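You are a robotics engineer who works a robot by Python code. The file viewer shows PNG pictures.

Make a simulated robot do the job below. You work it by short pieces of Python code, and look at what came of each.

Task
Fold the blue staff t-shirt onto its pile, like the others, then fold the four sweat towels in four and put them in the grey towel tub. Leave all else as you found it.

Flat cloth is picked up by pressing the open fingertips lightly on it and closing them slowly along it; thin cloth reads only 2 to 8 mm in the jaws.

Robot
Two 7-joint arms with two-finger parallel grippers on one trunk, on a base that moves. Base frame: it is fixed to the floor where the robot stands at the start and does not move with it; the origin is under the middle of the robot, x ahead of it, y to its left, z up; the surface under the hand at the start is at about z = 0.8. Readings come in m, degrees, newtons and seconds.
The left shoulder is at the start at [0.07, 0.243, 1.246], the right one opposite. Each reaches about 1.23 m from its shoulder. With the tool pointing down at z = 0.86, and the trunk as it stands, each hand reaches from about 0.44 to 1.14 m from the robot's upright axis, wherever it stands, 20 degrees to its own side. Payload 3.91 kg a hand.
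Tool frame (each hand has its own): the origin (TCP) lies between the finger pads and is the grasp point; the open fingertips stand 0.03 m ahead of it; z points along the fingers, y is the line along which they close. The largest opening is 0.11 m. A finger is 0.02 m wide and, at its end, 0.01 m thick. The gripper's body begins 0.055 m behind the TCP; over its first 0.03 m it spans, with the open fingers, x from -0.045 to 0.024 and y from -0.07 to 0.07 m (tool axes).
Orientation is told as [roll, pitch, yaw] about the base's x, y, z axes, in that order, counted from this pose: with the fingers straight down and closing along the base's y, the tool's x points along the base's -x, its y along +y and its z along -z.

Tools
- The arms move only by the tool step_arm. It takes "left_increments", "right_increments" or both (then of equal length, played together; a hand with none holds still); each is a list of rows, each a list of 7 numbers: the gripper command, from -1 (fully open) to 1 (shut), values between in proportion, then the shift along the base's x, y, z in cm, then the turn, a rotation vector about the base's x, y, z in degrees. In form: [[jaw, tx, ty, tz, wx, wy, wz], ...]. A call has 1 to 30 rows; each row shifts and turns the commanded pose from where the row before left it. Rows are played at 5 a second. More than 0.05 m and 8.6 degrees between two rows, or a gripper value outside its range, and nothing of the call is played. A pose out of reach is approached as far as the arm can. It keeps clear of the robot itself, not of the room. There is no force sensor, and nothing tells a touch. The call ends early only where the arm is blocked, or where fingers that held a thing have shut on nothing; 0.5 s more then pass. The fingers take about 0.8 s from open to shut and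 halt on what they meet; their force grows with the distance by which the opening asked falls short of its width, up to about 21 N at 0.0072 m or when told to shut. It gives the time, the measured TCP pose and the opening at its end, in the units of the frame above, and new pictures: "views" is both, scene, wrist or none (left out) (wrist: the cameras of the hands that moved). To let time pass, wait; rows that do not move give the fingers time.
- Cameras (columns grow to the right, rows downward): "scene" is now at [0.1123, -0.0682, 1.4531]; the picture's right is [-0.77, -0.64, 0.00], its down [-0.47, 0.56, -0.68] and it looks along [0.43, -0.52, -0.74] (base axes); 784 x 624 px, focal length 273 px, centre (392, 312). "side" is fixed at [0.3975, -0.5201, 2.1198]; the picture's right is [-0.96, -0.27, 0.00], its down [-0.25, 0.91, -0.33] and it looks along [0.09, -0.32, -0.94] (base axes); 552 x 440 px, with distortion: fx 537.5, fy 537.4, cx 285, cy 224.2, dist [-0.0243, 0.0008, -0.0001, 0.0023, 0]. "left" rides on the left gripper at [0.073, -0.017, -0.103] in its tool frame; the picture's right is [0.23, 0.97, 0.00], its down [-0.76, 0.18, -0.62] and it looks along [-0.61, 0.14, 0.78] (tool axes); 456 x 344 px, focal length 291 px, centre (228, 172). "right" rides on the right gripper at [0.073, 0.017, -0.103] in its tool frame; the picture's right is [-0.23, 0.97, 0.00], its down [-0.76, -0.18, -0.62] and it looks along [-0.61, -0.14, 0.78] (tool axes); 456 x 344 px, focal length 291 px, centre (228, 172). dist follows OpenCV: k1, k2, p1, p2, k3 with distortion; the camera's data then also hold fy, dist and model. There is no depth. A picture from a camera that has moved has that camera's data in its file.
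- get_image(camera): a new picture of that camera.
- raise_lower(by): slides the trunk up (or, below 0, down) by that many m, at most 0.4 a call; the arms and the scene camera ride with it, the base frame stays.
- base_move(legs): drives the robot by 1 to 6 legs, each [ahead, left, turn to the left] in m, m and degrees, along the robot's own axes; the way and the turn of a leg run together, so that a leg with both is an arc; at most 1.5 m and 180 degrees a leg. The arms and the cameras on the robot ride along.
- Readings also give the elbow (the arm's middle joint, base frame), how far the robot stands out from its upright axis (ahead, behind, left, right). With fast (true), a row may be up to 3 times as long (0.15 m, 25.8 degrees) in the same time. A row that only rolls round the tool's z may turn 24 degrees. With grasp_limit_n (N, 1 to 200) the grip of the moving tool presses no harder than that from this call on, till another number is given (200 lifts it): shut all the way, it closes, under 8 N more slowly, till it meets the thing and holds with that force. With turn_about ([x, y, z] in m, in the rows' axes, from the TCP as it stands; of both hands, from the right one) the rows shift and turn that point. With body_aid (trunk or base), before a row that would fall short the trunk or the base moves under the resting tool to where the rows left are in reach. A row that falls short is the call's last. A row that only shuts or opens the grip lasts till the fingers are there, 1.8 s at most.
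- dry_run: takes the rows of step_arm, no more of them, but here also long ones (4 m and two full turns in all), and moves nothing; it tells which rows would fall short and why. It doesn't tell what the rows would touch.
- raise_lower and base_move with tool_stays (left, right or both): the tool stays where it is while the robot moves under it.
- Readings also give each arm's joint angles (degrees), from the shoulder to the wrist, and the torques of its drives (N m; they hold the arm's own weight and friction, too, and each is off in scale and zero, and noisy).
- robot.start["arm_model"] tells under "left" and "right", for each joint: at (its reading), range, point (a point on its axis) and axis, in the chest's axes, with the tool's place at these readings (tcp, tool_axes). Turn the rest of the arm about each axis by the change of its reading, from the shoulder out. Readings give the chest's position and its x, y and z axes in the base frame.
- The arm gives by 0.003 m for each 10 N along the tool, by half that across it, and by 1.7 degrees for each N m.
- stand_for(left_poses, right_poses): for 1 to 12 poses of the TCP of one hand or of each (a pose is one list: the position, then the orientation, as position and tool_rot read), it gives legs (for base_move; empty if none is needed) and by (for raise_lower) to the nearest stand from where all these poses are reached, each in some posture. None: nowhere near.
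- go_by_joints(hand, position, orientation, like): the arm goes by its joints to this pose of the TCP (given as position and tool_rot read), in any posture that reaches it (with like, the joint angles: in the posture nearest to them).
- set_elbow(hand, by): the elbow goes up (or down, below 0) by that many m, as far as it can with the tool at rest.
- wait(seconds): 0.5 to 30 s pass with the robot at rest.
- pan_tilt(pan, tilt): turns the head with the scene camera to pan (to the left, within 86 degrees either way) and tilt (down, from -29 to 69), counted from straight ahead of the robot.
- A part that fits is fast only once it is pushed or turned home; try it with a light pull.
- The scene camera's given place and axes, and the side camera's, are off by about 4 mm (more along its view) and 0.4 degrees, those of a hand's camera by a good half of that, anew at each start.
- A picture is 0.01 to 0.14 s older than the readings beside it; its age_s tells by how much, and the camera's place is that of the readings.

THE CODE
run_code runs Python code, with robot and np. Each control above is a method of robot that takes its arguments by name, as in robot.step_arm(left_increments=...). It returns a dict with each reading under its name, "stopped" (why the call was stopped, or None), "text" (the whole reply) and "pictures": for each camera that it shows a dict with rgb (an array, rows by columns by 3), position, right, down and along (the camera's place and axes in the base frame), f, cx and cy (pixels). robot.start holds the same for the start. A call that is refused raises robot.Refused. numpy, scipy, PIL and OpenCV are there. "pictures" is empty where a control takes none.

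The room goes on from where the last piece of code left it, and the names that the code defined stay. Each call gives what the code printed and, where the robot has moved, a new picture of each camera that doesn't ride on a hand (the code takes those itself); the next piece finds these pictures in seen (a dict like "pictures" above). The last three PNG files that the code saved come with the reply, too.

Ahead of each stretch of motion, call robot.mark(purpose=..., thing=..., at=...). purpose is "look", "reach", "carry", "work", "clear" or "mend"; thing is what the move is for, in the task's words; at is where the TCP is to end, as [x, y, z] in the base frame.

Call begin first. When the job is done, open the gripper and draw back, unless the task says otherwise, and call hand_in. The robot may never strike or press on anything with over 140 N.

Request:
begin()

```text
The code runs in /workdir/runs/start0.
clock: 0.0
left_position: [0.681, -0.0387, 0.9318]
left_tool_rot: [0.1, 0.1, 0.0]
left_opening: 0.1099
left_joint angles: [50.5, 18.6, -56.0, 107.8, 56.4, -115.4, 69.8]
left_joint torques: [46.64, -3.02, 15.18, 9.74, -0.08, -0.05, 0.15]
left_elbow: [0.486, 0.386, 0.929]
right_position: [0.5758, -0.6766, 1.0405]
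right_tool_rot: [0.1, -0.1, -0.1]
right_opening: 0.1099
right_joint angles: [-7.7, 76.2, 18.0, 110.3, 80.1, -103.5, 16.1]
right_joint torques: [11.67, 50.7, 22.33, 1.0, -0.28, -0.14, -0.01]
right_elbow: [0.089, -0.771, 1.124]
trunk travel left (down, up): [-0.691, 0.249]
robot x, y, heading: [0.0005, -0.0055, -0.0]
stands out: [0.74, 0.27, 0.47, 0.86]
chest position: [0.0092, -0.0054, 1.2449]
chest axes: [[1.0, 0.0, -0.0074], [0.0, 1.0, 0.0043], [0.0074, -0.0043, 1.0]]
head pan, tilt: [-50.2, 46.9]
at 0 s; pictures: scene, side
```

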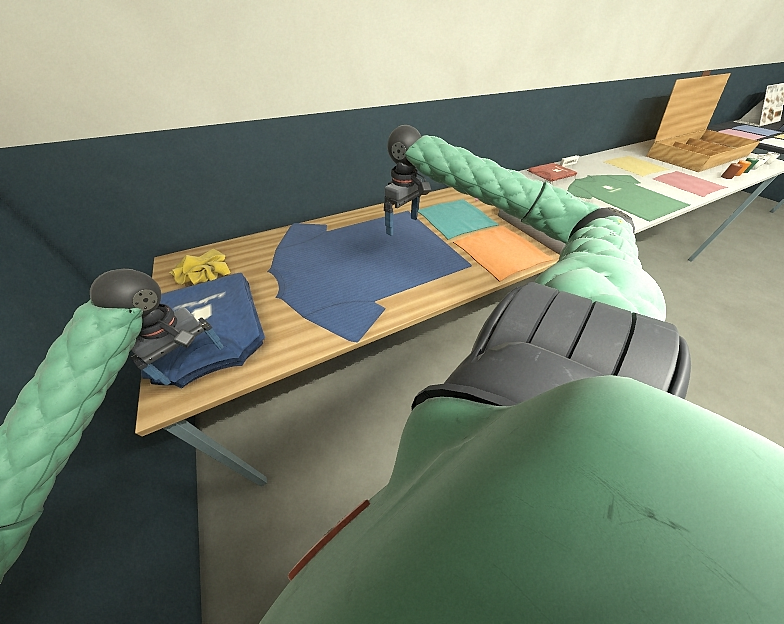

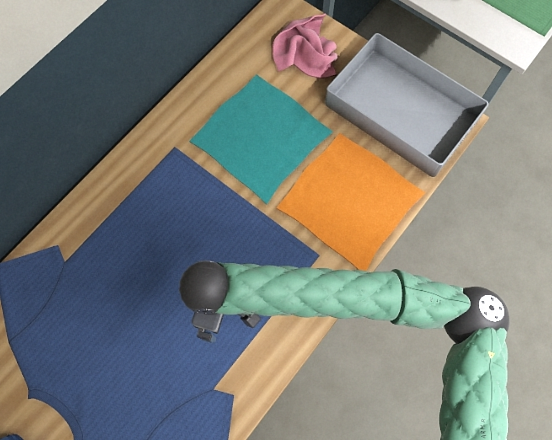

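```python
from PIL import Image
import cv2, json
print(robot.start.keys())
for k,v in robot.start.items():
    if k not in('pictures','text'): print(k, v)
P={}
for c in ['scene','side','left','right']:
    r=robot.get_image(camera=c)
    p=r['pictures'][c]; P[c]=p
    print(c,{k:v for k,v in p.items() if k!='rgb'})
def save(p,name,s=2,box=None):
    im=Image.fromarray(np.asarray(p['rgb'] if isinstance(p,dict) else p).astype(np.uint8))
    if box: im=im.crop(box)
    im=im.resize((int(im.width*s),int(im.height*s)),Image.LANCZOS); im.save(name)
save(P['scene'],'a.png',3,(100,120,600,460))
save(P['left'],'l.png',2)
save(P['right'],'r.png',2)
```

```text
dict_keys(['stopped', 'text', 'clock', 'left_position', 'left_tool_rot', 'left_opening', 'left_joint angles', 'left_joint torques', 'left_elbow', 'right_position', 'right_tool_rot', 'right_opening', 'right_joint angles', 'right_joint torques', 'right_elbow', 'trunk travel left (down, up)', 'robot x, y, heading', 'stands out', 'chest position', 'chest axes', 'head pan, tilt', 'pictures', 'arm_model'])
stopped None
clock 0.0
left_position [0.681, -0.0387, 0.9318]
left_tool_rot [0.1, 0.1, 0.0]
left_opening 0.1099
left_joint angles [50.5, 18.6, -56.0, 107.8, 56.4, -115.4, 69.8]
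left_joint torques [46.64, -3.02, 15.18, 9.74, -0.08, -0.05, 0.15]
left_elbow [0.486, 0.386, 0.929]
right_position [0.5758, -0.6766, 1.0405]
right_tool_rot [0.1, -0.1, -0.1]
right_opening 0.1099
right_joint angles [-7.7, 76.2, 18.0, 110.3, 80.1, -103.5, 16.1]
right_joint torques [11.67, 50.7, 22.33, 1.0, -0.28, -0.14, -0.01]
right_elbow [0.089, -0.771, 1.124]
trunk travel left (down, up) [-0.691, 0.249]
robot x, y, heading [0.0005, -0.0055, -0.0]
stands out [0.74, 0.27, 0.47, 0.86]
chest position [0.0092, -0.0054, 1.2449]
chest axes [[1.0, 0.0, -0.0074], [0.0, 1.0, 0.0043], [0.0074, -0.0043, 1.0]]
head pan, tilt [-50.2, 46.9]
arm_model {'left': {'at': [50.48, 18.61, -56.03, 107.79, 56.44, -115.44, 69.76], 'range': [[-66.0, 170.0], [-23.0, 147.0], [-147.0, 147.0], [2.0, 144.0], [-164.0, 164.0], [-115.0, 115.0], [-172.0, 172.0]], 'point': [[0.0608, 0.1613, 0.0005], [0.0608, 0.2479, 0.0001], [0.1801, 0.2993, -0.0971], [0.4792, 0.3899, -0.3138], [0.5605, 0.2574, -0.2616], [0.6645, -0.0291, -0.1121], [0.6652, -0.0295, -0.1671]], 'axis': [[0.0, -1.0, 0.0043], [0.6306, 0.0034, 0.7761], [-0.7355, -0.3165, 0.599], [-0.3846, -0.5328, -0.7538], [-0.3063, 0.844, -0.4402], [-0.9382, -0.3458, -0.0102], [-0.0136, 0.0076, 0.9999]], 'slides': [False, False, False, False, False, False, False], 'tcp': [0.6671, -0.0305, -0.3021], 'tool_axes': [[-0.9999, 0.0002, -0.0136], [0.0003, 1.0, -0.0076], [0.0136, -0.0076, -0.9999]]}, 'right': {'at': [-7.72, 76.24, 17.95, 110.29, 80.06, -103.49, 16.07], 'range': [[-66.0, 170.0], [-23.0, 147.0], [-147.0, 147.0], [2.0, 144.0], [-164.0, 164.0], [-115.0, 115.0], [-172.0, 172.0]], 'point': [[0.0607, -0.1505, 0.0019], [0.0607, -0.2371, 0.0022], [0.0558, -0.3948, -0.0354], [0.0808, -0.7656, -0.1165], [0.2412, -0.7574, -0.083], [0.5573, -0.6661, 0.0005], [0.5581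, -0.6665, -0.0545]], 'axis': [[0.0, -1.0, 0.0043], [-0.9919, 0.0006, 0.1269], [-0.0302, -0.9723, -0.2317], [-0.1885, -0.2221, 0.9566], [0.9312, 0.269, 0.2459], [0.2748, -0.9614, 0.0113], [0.0157, -0.0072, -0.9999]], 'slides': [False, False, False, False, False, False, False], 'tcp': [0.5603, -0.6675, -0.1895], 'tool_axes': [[-0.9999, 0.0019, -0.0157], [0.002, 1.0, -0.0072], [0.0157, -0.0072, -0.9999]]}}
scene {'position': array([ 0.1123, -0.0682,  1.4531]), 'right': array([-0.7684, -0.64  ,  0.0029]), 'down': array([-0.4722,  0.5638, -0.6776]), 'along': array([ 0.432 , -0.522 , -0.7354]), 'f': 272.6, 'cx': 392.0, 'cy': 312.0, 'age_s': 0.037}
side {'position': array([ 0.3975, -0.5201,  2.1198]), 'right': array([-0.9642, -0.2651,  0.    ]), 'down': array([-0.2501,  0.9096, -0.3317]), 'along': array([ 0.0879, -0.3199, -0.9434]), 'f': 537.5, 'cx': 285.0, 'cy': 224.2, 'fy': 537.4, 'dist': array([-0.0243,  0.0008, -0.0001,  0.0023,  0.    ]), 'model': 'radial', 'age_s': 0.05}
left {'position': array([ 0.6082, -0.0552,  1.0353]), 'right': array([-0.228 ,  0.9737,  0.0019]), 'down': array([0.7627, 0.1774, 0.622 ]), 'along': array([ 0.6052,  0.1433, -0.783 ]), 'f': 291.2, 'cx': 228.0, 'cy': 172.0, 'age_s': 0.025}
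right {'position': array([ 0.502 , -0.6589,  1.1433]), 'right': array([0.2282, 0.9736, 0.0019]), 'down': array([ 0.7614, -0.1796,  0.6228]), 'along': array([ 0.6067, -0.1407, -0.7823]), 'f': 291.2, 'cx': 228.0, 'cy': 172.0, 'age_s': 0.05}
at 0 s; pictures: a.png, l.png, r.png
```

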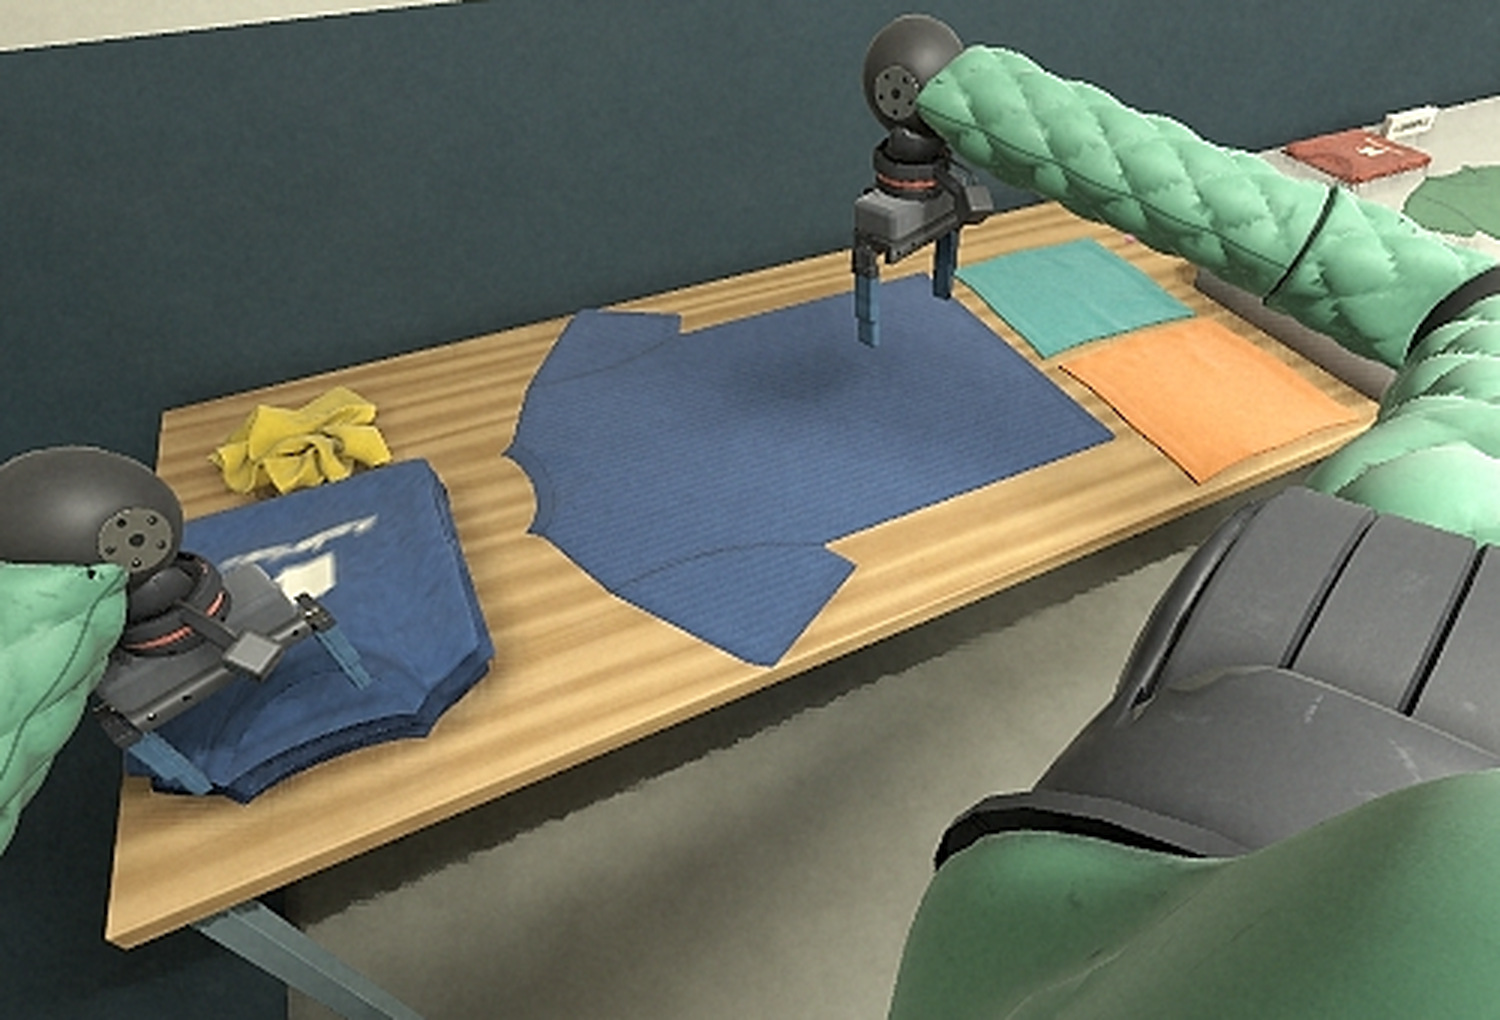

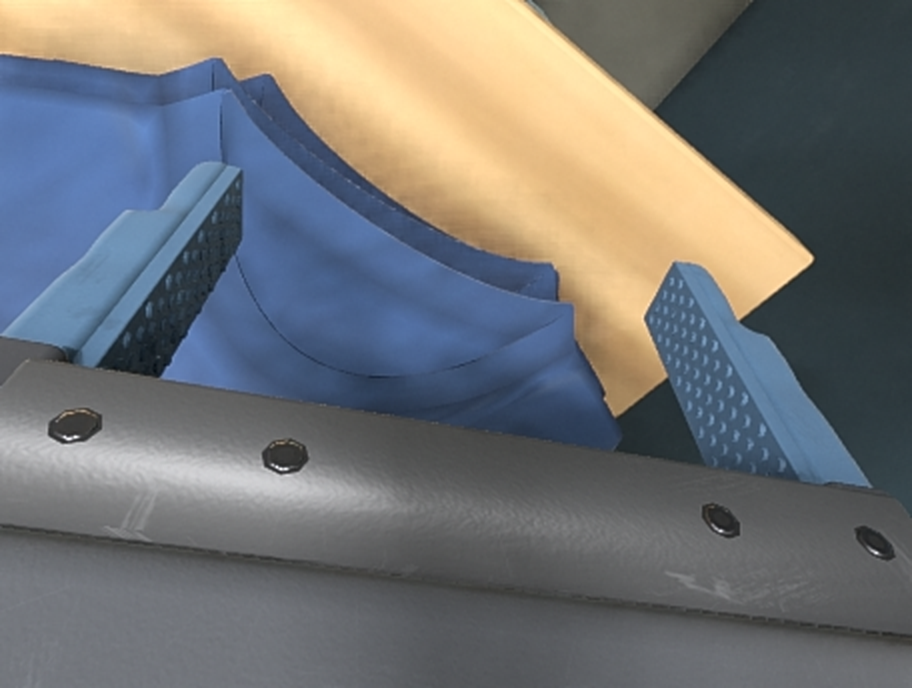

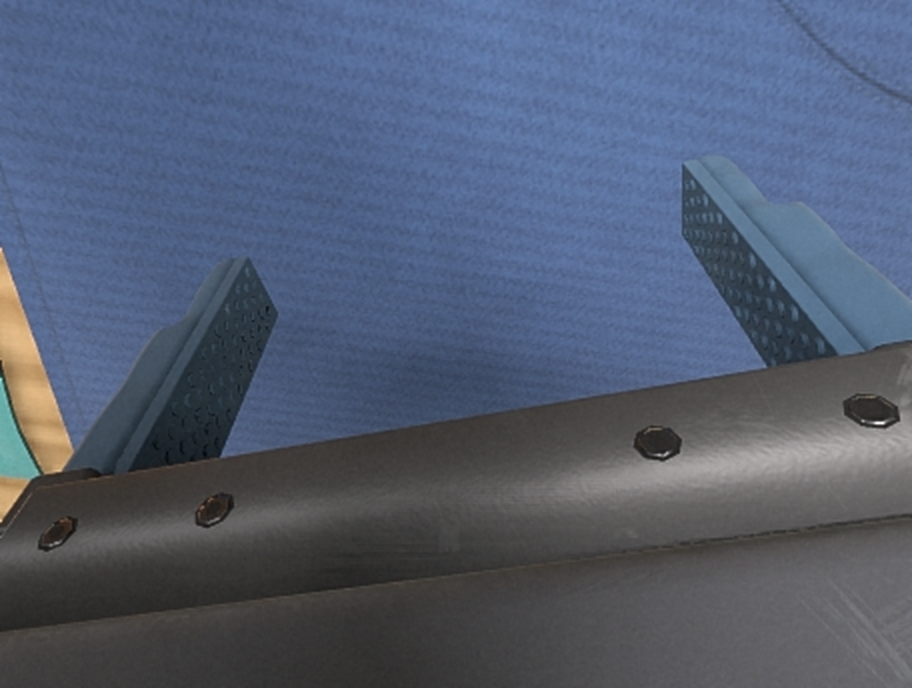

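```python
def ray(p,u,v):
    fx=p['f']; fy=p.get('fy',fx)
    if 'dist' in p and p['dist'] is not None:
        K=np.array([[fx,0,p['cx']],[0,fy,p['cy']],[0,0,1]])
        x,y=cv2.undistortPoints(np.array([[[u,v]]],float),K,np.array(p['dist']))[0,0]
    else: x=(u-p['cx'])/fx; y=(v-p['cy'])/fy
    d=x*np.array(p['right'])+y*np.array(p['down'])+np.array(p['along'])
    return np.array(p['position']),d/np.linalg.norm(d)
def onz(p,u,v,z):
    o,d=ray(p,u,v); return o+d*(z-o[2])/d[2]
def tri(*obs):
    A=np.zeros((3,3));b=np.zeros(3);R=[]
    for p,u,v in obs:
        o,d=ray(p,u,v); M=np.eye(3)-np.outer(d,d); A+=M;b+=M@o;R.append((o,M))
    x=np.linalg.solve(A,b); return x,[round(float(np.linalg.norm(M@(x-o))),4) for o,M in R]
def proj(p,X):
    X=np.asarray(X,float); d=X-np.array(p['position'])
    z=d@np.array(p['along']); x=(d@np.array(p['right']))/z; y=(d@np.array(p['down']))/z
    if 'dist' in p and p['dist'] is not None:
        k1,k2,p1,p2,k3=p['dist']; r2=x*x+y*y; f=1+k1*r2+k2*r2**2+k3*r2**3
        x,y=x*f+2*p1*x*y+p2*(r2+2*x*x), y*f+p1*(r2+2*y*y)+2*p2*x*y
    u=p['f']*x+p['cx']; v=p.get('fy',p['f'])*y+p['cy']
    return np.where(z>0,u,-1e4),np.where(z>0,v,-1e4)
save(P['side'],'a.png',3)
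save(P['scene'],'b.png',6,(340,170,590,350))
save(P['scene'],'c.png',6,(120,210,370,440))
```

```text
at 0 s; pictures: a.png, b.png, c.png
```

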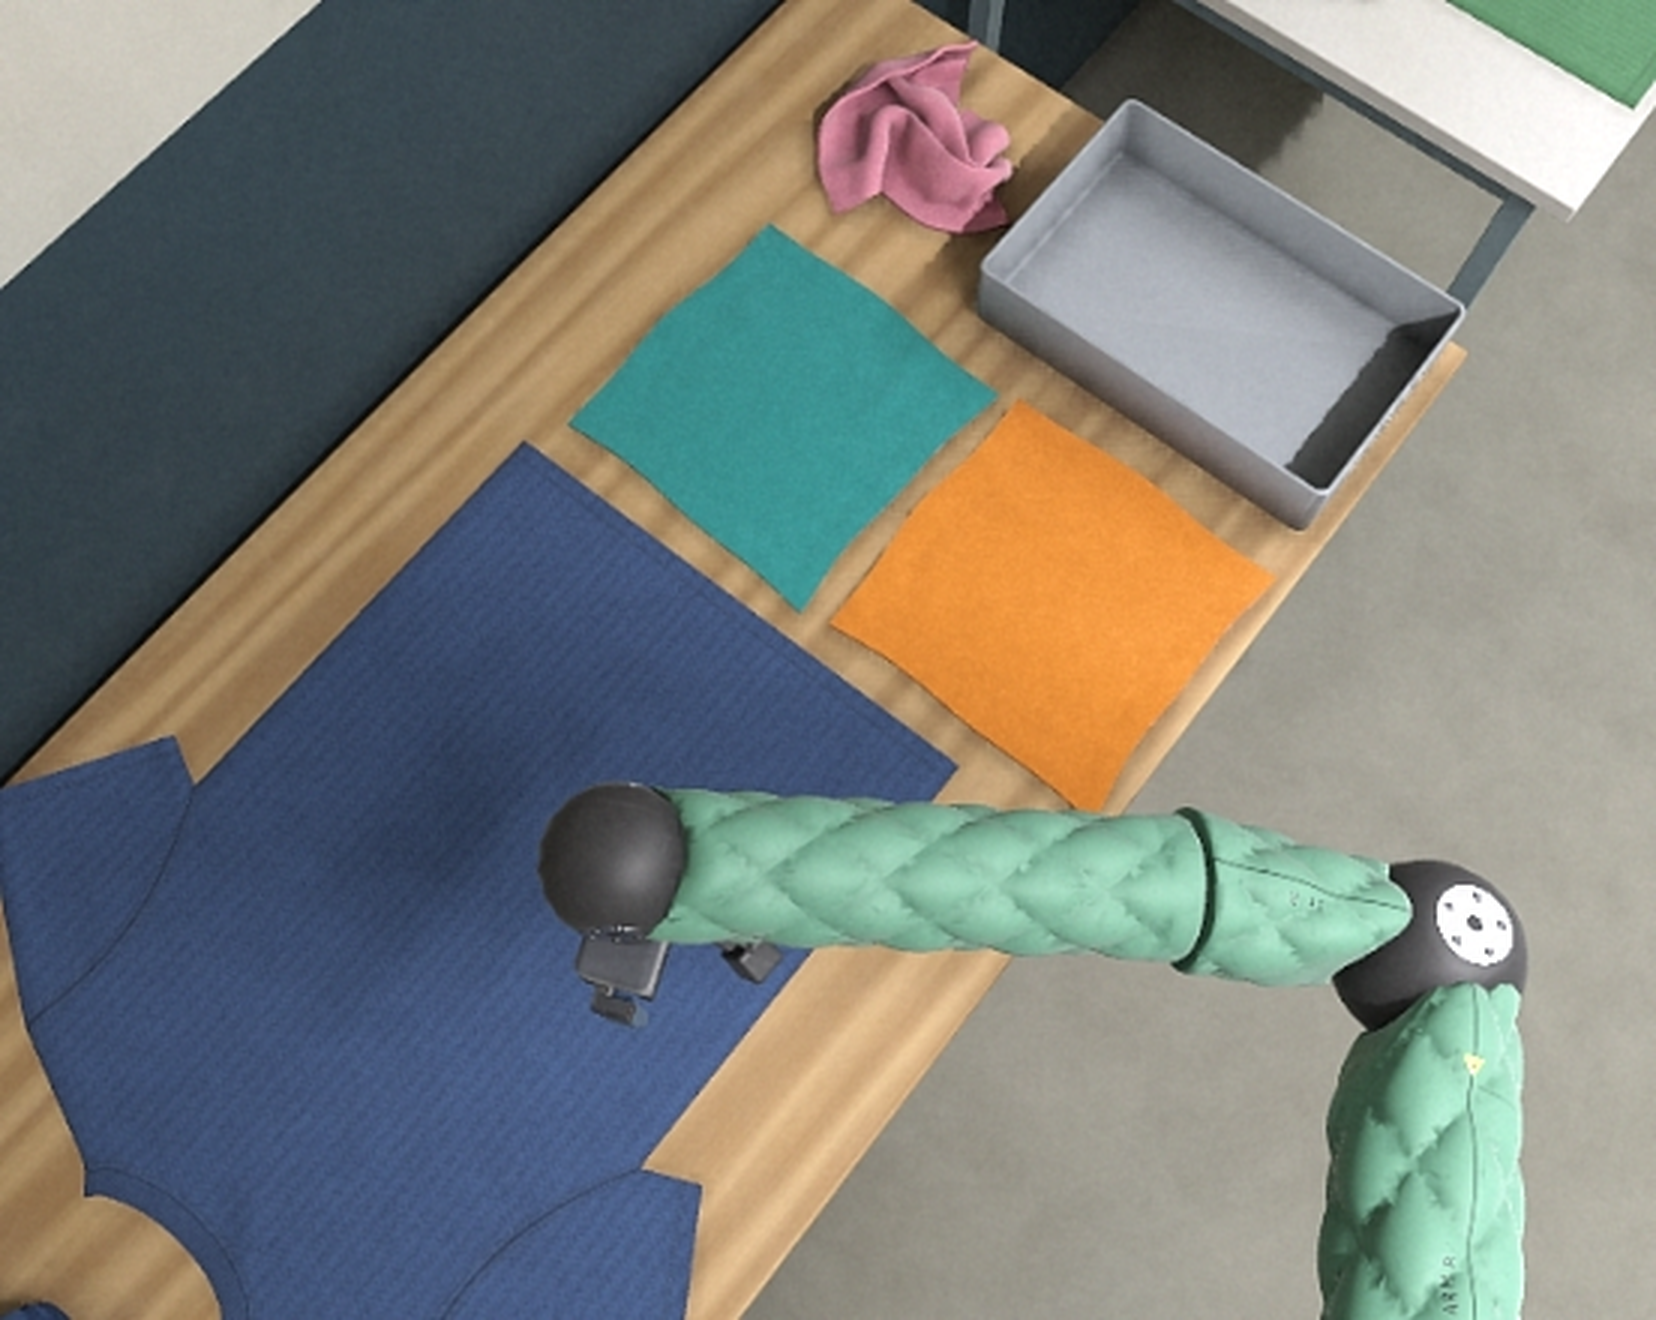

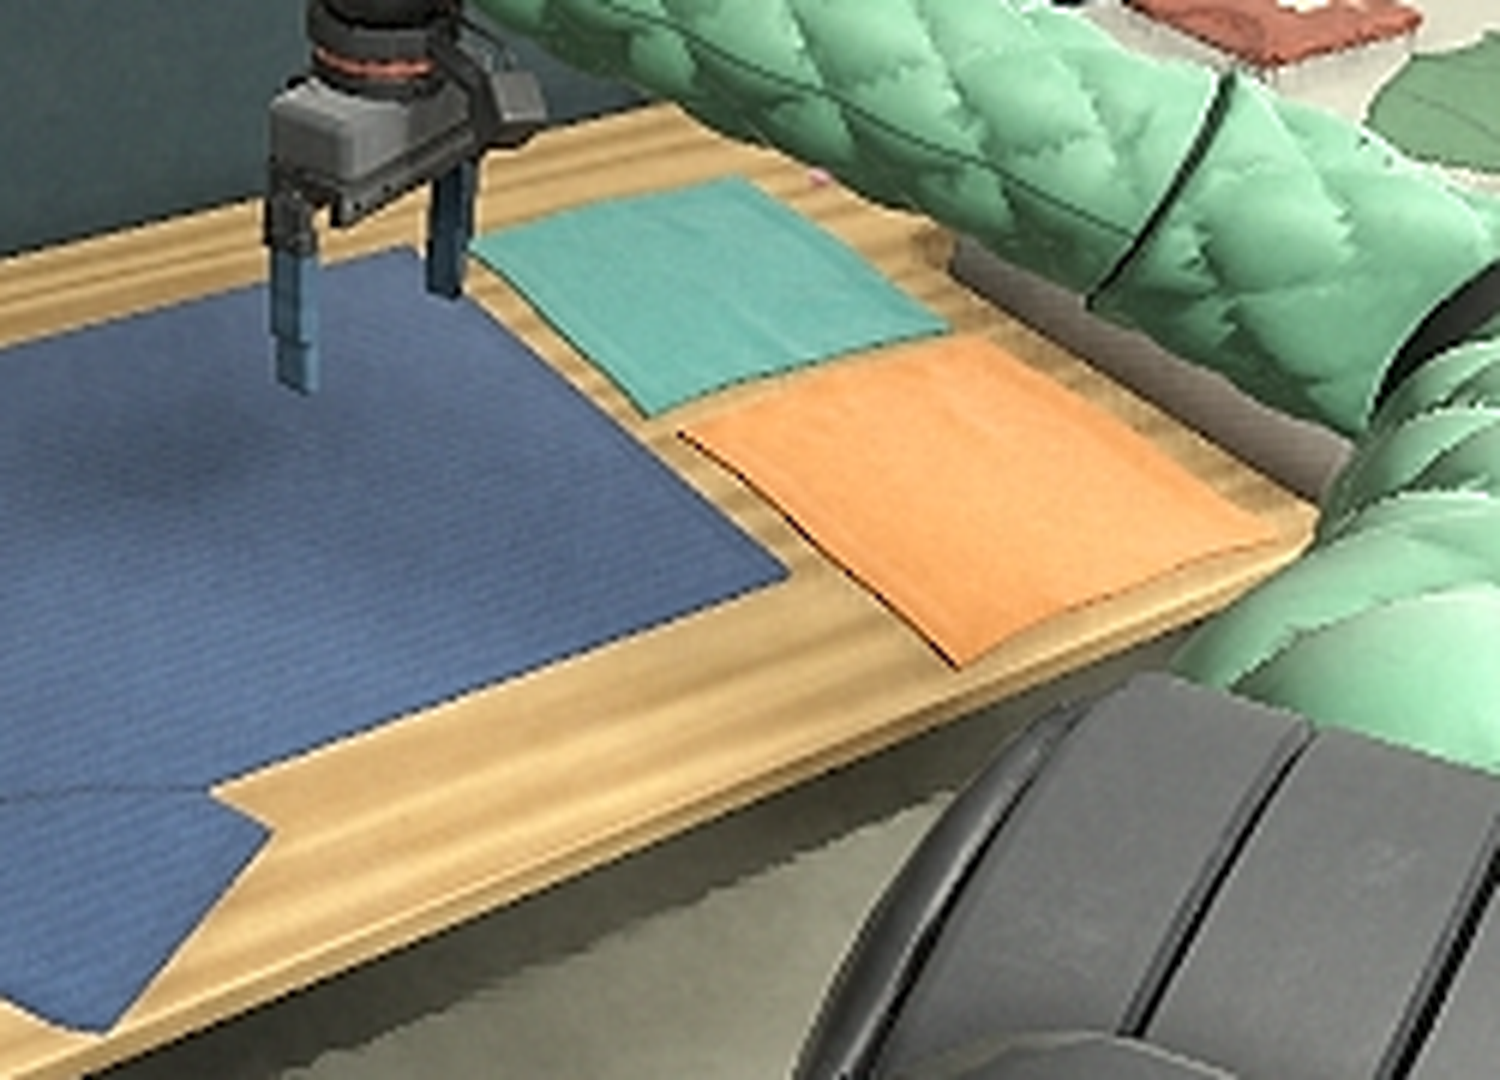

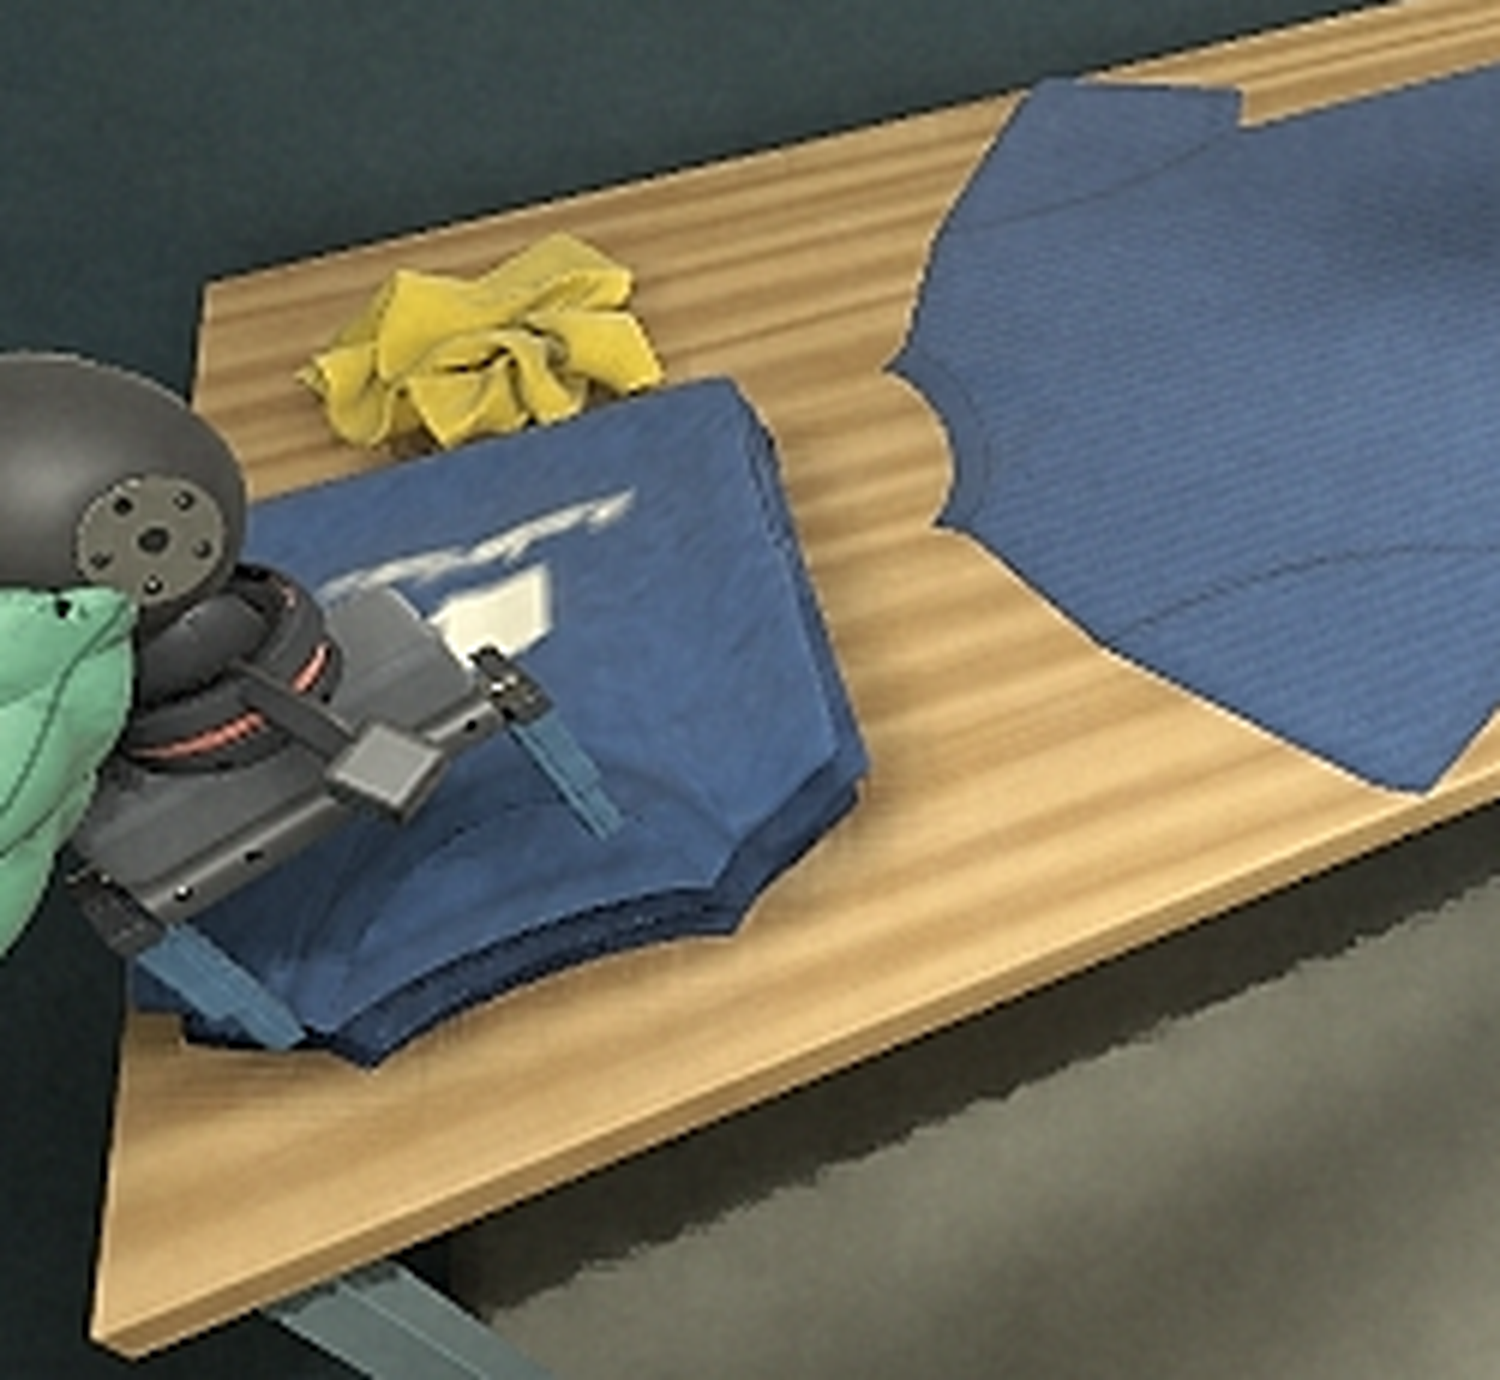

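```python
sc=P['scene']; sd=P['side']
def B(u,v): return (340+u/6-.5+.0,170+v/6-.5)
def C(u,v): return (120+u/6-.5,210+v/6-.5)
def S(u,v): return (u/3-.5,v/3-.5)
pairs={'hem near':(B(792,574),S(958,767)),'hem far':(B(412,246),S(524,441)),'teal a':(B(650,415),S(802,611)),'teal b':(B(950,328),S(998,396)),'teal c':(B(745,176),S(770,223)),
'or a':(B(678,432),S(831,624)),'or c':(B(1282,538),S(1275,578)),'armpit near':(B(210,789),S(644,1169)),'sl near':(B(274,830),S(702,1186)),
'armpit far':(C(1240,128),S(194,784)),'sl far':(C(1243,91),S(175,735)),'neck far':(C(886,370),S(86,1196))}
for off in (0,.5):
  print(off)
  for k,(a,b) in pairs.items():
    x,e=tri((sc,a[0]+off,a[1]+off),(sd,b[0]+off,b[1]+off)); print(k,x.round(4),e)
print('table corner',tri((sc,*C(90,1335)),(P['left'],814/2,258/2)))
print('pile neck R top',tri((sc,*C(716,885)),(P['left'],228/2,90/2)))
```

```text
0
hem near [ 0.4143 -0.9075  0.8087] [0.0008, 0.0008]
hem far [ 0.8722 -1.1054  0.8018] [0.002, 0.002]
teal a [ 0.5815 -1.0088  0.8074] [0.0002, 0.0002]
teal b [ 0.468  -1.2595  0.8082] [0.0019, 0.0019]
teal c [ 0.7211 -1.3867  0.8061] [0.001, 0.001]
or a [ 0.5543 -1.0035  0.8072] [0.0009, 0.0009]
or c [ 0.1873 -1.1497  0.8076] [0.0008, 0.0008]
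armpit near [ 0.5703 -0.5269  0.8068] [0.0016, 0.0016]
sl near [ 0.523  -0.5268  0.8057] [0.0016, 0.0016]
armpit far [ 1.0389 -0.7221  0.8002] [0.0002, 0.0002]
sl far [ 1.0719 -0.7566  0.8033] [0.0014, 0.0014]
neck far [ 0.9883 -0.3884  0.8027] [0.0011, 0.0011]
0.5
hem near [ 0.4123 -0.9071  0.8076] [0.0013, 0.0013]
hem far [ 0.8703 -1.1057  0.7998] [0.0029, 0.0029]
teal a [ 0.5795 -1.0087  0.8059] [0.0004, 0.0004]
teal b [ 0.4658 -1.2596  0.8064] [0.0012, 0.0012]
teal c [ 0.719  -1.3873  0.8039] [0.0019, 0.0019]
or a [ 0.5523 -1.0034  0.8058] [0.0002, 0.0002]
or c [ 0.1852 -1.1493  0.8064] [0.0012, 0.0012]
armpit near [ 0.5685 -0.5265  0.806 ] [0.0022, 0.0022]
sl near [ 0.5212 -0.5264  0.8049] [0.0021, 0.0021]
armpit far [ 1.0373 -0.7221  0.7985] [0.0011, 0.0011]
sl far [ 1.0703 -0.7566  0.8014] [0.0005, 0.0005]
neck far [ 0.9868 -0.3881  0.8013] [0.0018, 0.0018]
table corner (array([0.7033751 , 0.13659129, 0.80481249]), [0.0028, 0.0028])
pile neck R top (array([ 0.67555589, -0.11553536,  0.84259619]), [0.0028, 0.0028])
at 0 s; pictures: none, as the robot has not moved
```

```python
ZT=0.802
c0=onz(sc,*C(90,1335),ZT); c1=onz(sd,*S(1467,351),ZT); c2=onz(sc,*C(207,284),ZT)
print(c0,c1,c2, onz(sd,*S(742,1319),ZT), onz(sd,*S(5,782),ZT), onz(sd,*S(790,0),ZT))
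d=(c0-c1)[:2]; L=np.linalg.norm(d); d/=L; print(L,d,np.degrees(np.arctan2(d[1],d[0]))-90)
```

```text
[0.70908976 0.13957491 0.802     ] [ 0.05561053 -1.42671635  0.802     ] [ 1.4110552  -0.15200361  0.802     ] [ 0.46671268 -0.44103561  0.802     ] [ 1.19658198 -0.67962376  0.802     ] [ 0.77979265 -1.65222602  0.802     ]
1.6971456669147507 [0.38504605 0.92289736] -22.64659896019168
at 0 s; pictures: none, as the robot has not moved
```

```python
from PIL import ImageDraw
TH=np.radians(-22.65)
RT=np.array([[np.cos(TH),-np.sin(TH),0],[np.sin(TH),np.cos(TH),0],[0,0,1]])
def T2B(p): return np.asarray(p,float)@RT.T
def B2T(p): return np.asarray(p,float)@RT
def ortho(p,name=None,xr=(0.55,1.42),yr=(-1.35,0.45),z=None,res=0.0012,grid=0.1,pts=None):
    z=ZT if z is None else z
    xs=np.arange(xr[1],xr[0],-res); ys=np.arange(yr[1],yr[0],-res)
    Y,X=np.meshgrid(ys,xs); W=T2B(np.stack([X,Y,np.full_like(X,z)],-1))
    u,v=proj(p,W)
    im=cv2.remap(np.asarray(p['rgb']).astype(np.uint8),u.astype(np.float32),v.astype(np.float32),cv2.INTER_CUBIC)
    raw=im.copy()
    if name:
        I=Image.fromarray(im).convert('RGBA'); O=Image.new('RGBA',I.size,(0,0,0,0)); D=ImageDraw.Draw(O)
        if grid:
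            for x in np.arange(np.ceil(xr[0]/grid)*grid,xr[1],grid):
                r=(xr[1]-x)/res; D.line([(0,r),(I.width,r)],fill=(255,255,255,70)); D.text((2,r-11),'%.2f'%x,fill=(255,0,0,255))
            for y in np.arange(np.ceil(yr[0]/grid)*grid,yr[1],grid):
                c=(yr[1]-y)/res; D.line([(c,0),(c,I.height)],fill=(255,255,255,70)); D.text((c+2,2),'%.2f'%y,fill=(255,0,0,255))
        for q in (pts or []):
            r=(xr[1]-q[0])/res;c=(yr[1]-q[1])/res; D.ellipse([c-3,r-3,c+3,r+3],outline=(255,0,0,255))
        Image.alpha_composite(I,O).convert('RGB').save(name)
    return raw
ortho(sc,'a.png'); ortho(sd,'b.png'); ortho(sc,'c.png',xr=(0.58,1.15),yr=(-0.05,0.5),z=0.84,res=0.0006,grid=0.05);
```

```text
at 0 s; pictures: a.png, b.png, c.png
```

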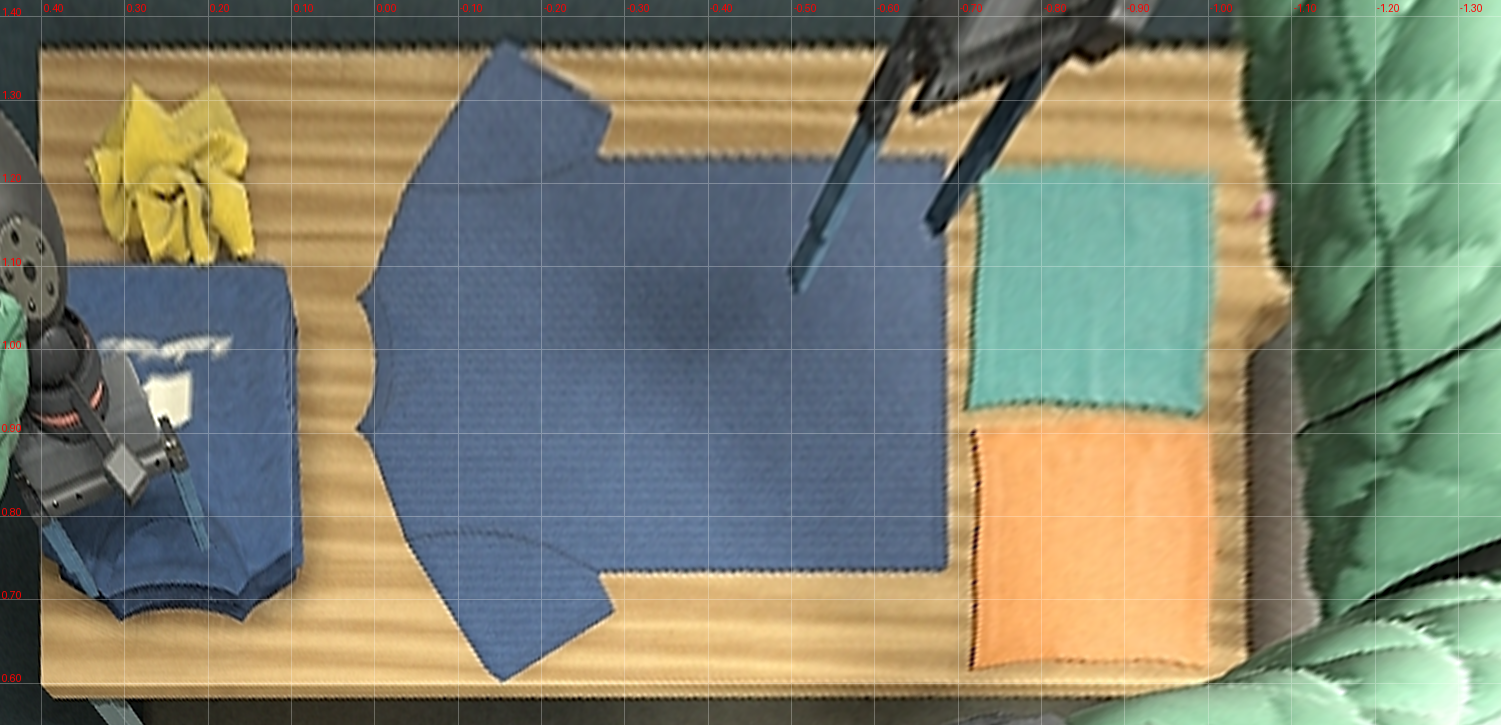

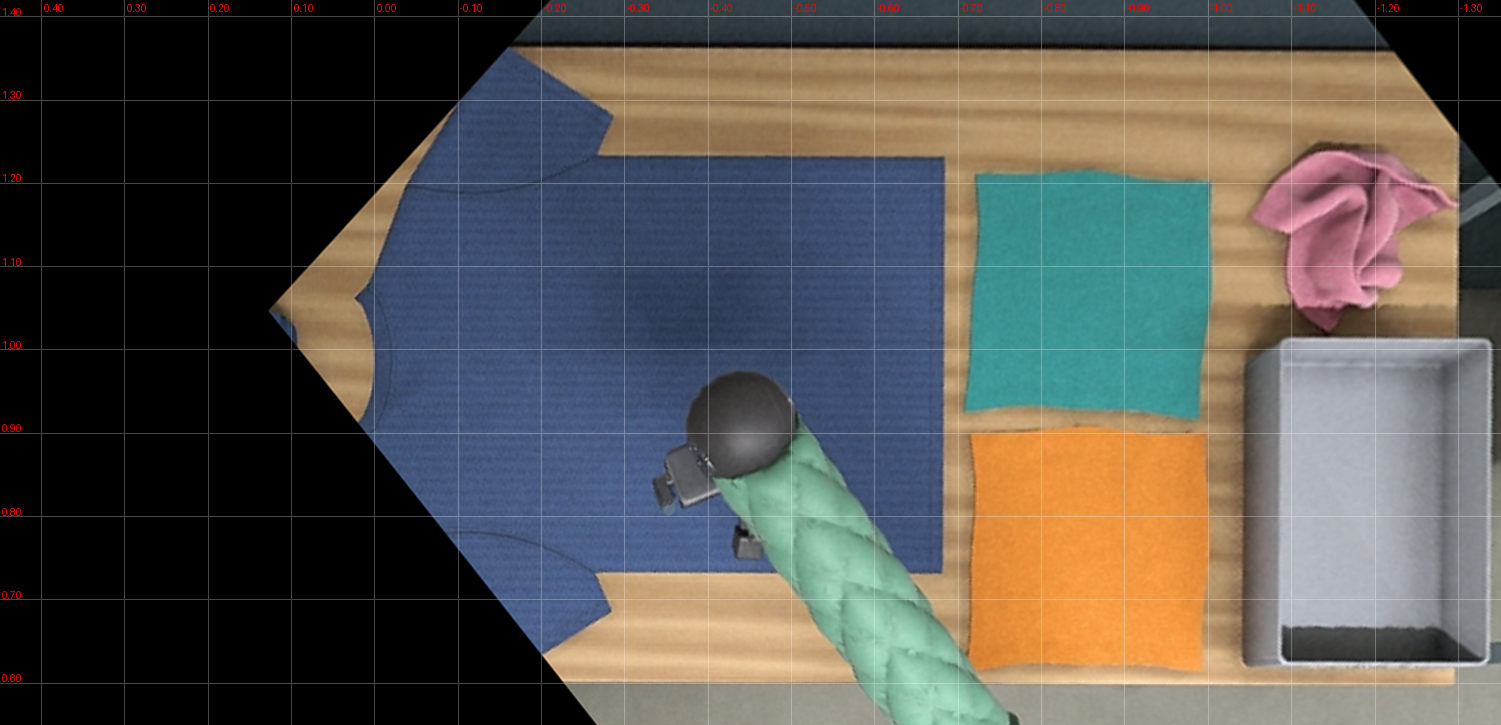

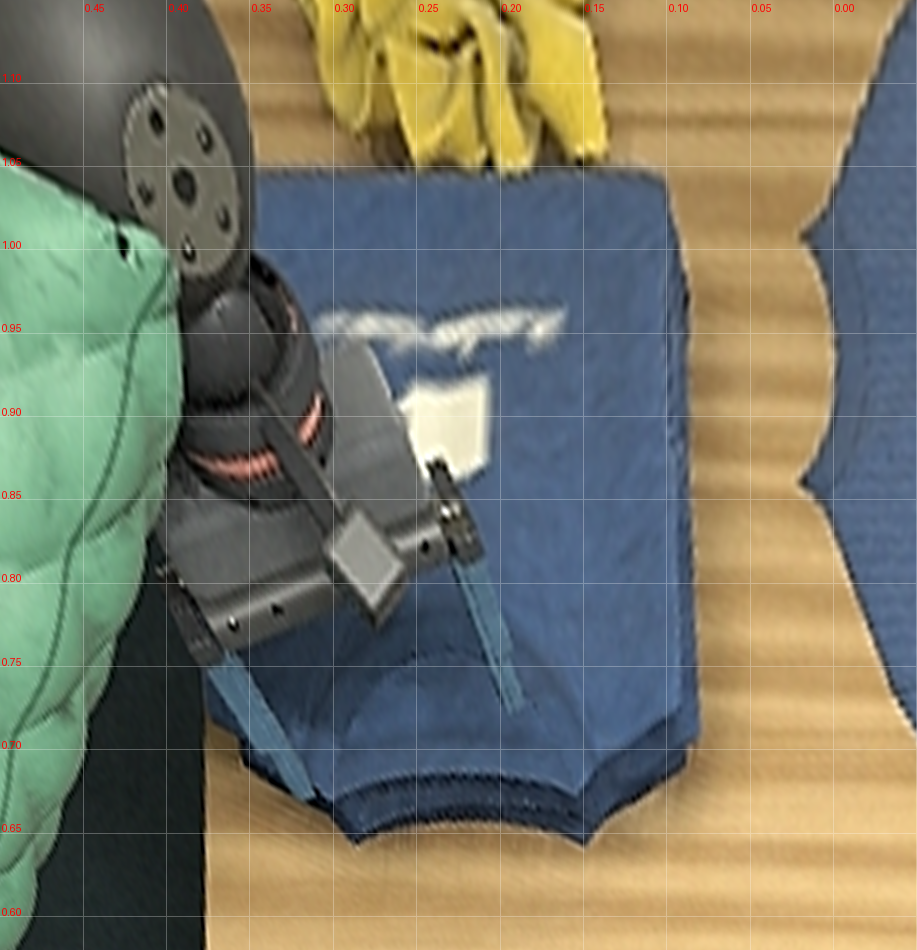

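```python
from scipy.spatial.transform import Rotation as Rot, Slerp
from scipy.optimize import least_squares
AM=robot.start['arm_model']
def fk(hand,q):
    m=AM[hand]; R=np.eye(3); t=np.zeros(3); pts=[]
    for i in range(7):
        a=np.array(m['axis'][i]); a=a/np.linalg.norm(a); p=np.array(m['point'][i])
        pts.append(R@p+t)
        Ri=Rot.from_rotvec(a*np.radians(q[i]-m['at'][i])).as_matrix()
        t=R@(p-Ri@p)+t; R=R@Ri
    return R@np.array(m['tcp'])+t, R@np.array(m['tool_axes']).T, pts
R0=np.diag([-1.,1,-1])
def Rtool(rpy): return Rot.from_euler('xyz',rpy,degrees=True).as_matrix()@R0
def ik(hand,p,R,q0=None,n=6):
    m=AM[hand]; lo,hi=np.array(m['range']).T; lo=lo+3;hi=hi-3
    rng=np.random.default_rng(0); best=None
    q0=np.array(m['at'] if q0 is None else q0)
    for k in range(n):
        qs=np.clip(q0+(rng.normal(size=7)*35 if k else 0),lo+.1,hi-.1)
        def f(q):
            pp,RR,_=fk(hand,q); return np.r_[(pp-p)*100,Rot.from_matrix(RR@R.T).as_rotvec()*30,(q-qs)*0.0005]
        s=least_squares(f,qs,bounds=(lo,hi),max_nfev=60)
        e=np.linalg.norm(s.fun[:6])
        if best is None or e<best[0]: best=(e,s.x)
        if e<0.05: break
    return best
for h in('left','right'):
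    p,R,pts=fk(h,AM[h]['at']); print(h,np.linalg.norm(pts[3]-pts[1]),np.linalg.norm(pts[5]-pts[3]),np.linalg.norm(p-pts[5]))
def chk(hand,pT,rpy,stand,dz):
    pc=np.array([pT[0]-stand[0]-0.009,pT[1]-stand[1],pT[2]-1.245-dz])
    e,q=ik(hand,pc,Rtool(rpy)); return e,q,fk(hand,q)[2][3][2]+1.245+dz
tests=[('left',(0.625,-0.165,0.83),(0,0,0)),('left',(0.625,-0.165,0.83),(0,-25,0)),('left',(1.06,-0.165,0.84),(0,40,0)),('left',(0.85,-0.165,1.05),(0,0,0)),('left',(1.33,-0.17,0.83),(0,-20,0)),('left',(0.9,-0.17,0.83),(0,-55,0)),
('right',(0.745,-0.66,0.83),(0,-25,0)),('right',(0.94,-0.66,0.83),(0,40,0)),('right',(1.22,-0.66,0.83),(0,15,0))]
for stand in[(0.15,-0.4),(0.25,-0.4)]:
  for dz in(0,0.12):
    print(stand,dz,[round(chk(h,p,r,stand,dz)[0],1) for h,p,r in tests])
```

```text
left 0.5419924076959013 0.5005796440128184 0.190022945982847
right 0.5420386978805111 0.5006410890048878 0.19002883991647163
(0.15, -0.4) 0 [np.float64(0.0), np.float64(1.3), np.float64(0.0), np.float64(0.0), np.float64(2.6), np.float64(0.0), np.float64(0.0), np.float64(0.0), np.float64(2.8)]
(0.15, -0.4) 0.12 [np.float64(0.0), np.float64(0.0), np.float64(0.0), np.float64(0.0), np.float64(5.6), np.float64(0.0), np.float64(0.0), np.float64(0.0), np.float64(5.5)]
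(0.25, -0.4) 0 [np.float64(3.5), np.float64(8.6), np.float64(0.0), np.float64(0.0), np.float64(0.0), np.float64(0.0), np.float64(0.0), np.float64(0.0), np.float64(0.0)]
(0.25, -0.4) 0.12 [np.float64(0.0), np.float64(0.0), np.float64(0.0), np.float64(0.0), np.float64(0.0), np.float64(0.0), np.float64(0.0), np.float64(0.0), np.float64(0.0)]
at 0 s; pictures: none, as the robot has not moved
```

```python
pl=P['left']
for n,a,b in [('neck R top',C(716,885),(228/2,90/2)),('neck R bottom',C(733,935),(270/2,74/2)),('neck L low',C(370,1071),(553/2,264/2))]:
    x,e=tri((sc,*a),(pl,*b)); print(n,B2T(x).round(4),e)
ortho(pl,'a.png',xr=(0.58,0.9),yr=(0.05,0.45),z=0.843,res=0.0005,grid=0.05);
save(sc,'b.png',5,(500,60,784,260))
```

```text
neck R top [0.6679 0.1535 0.8426] [0.0028, 0.0028]
neck R bottom [0.6678 0.1594 0.808 ] [0.0019, 0.0019]
neck L low [0.6645 0.2983 0.8131] [0.0027, 0.0027]
at 0 s; pictures: a.png, b.png
```

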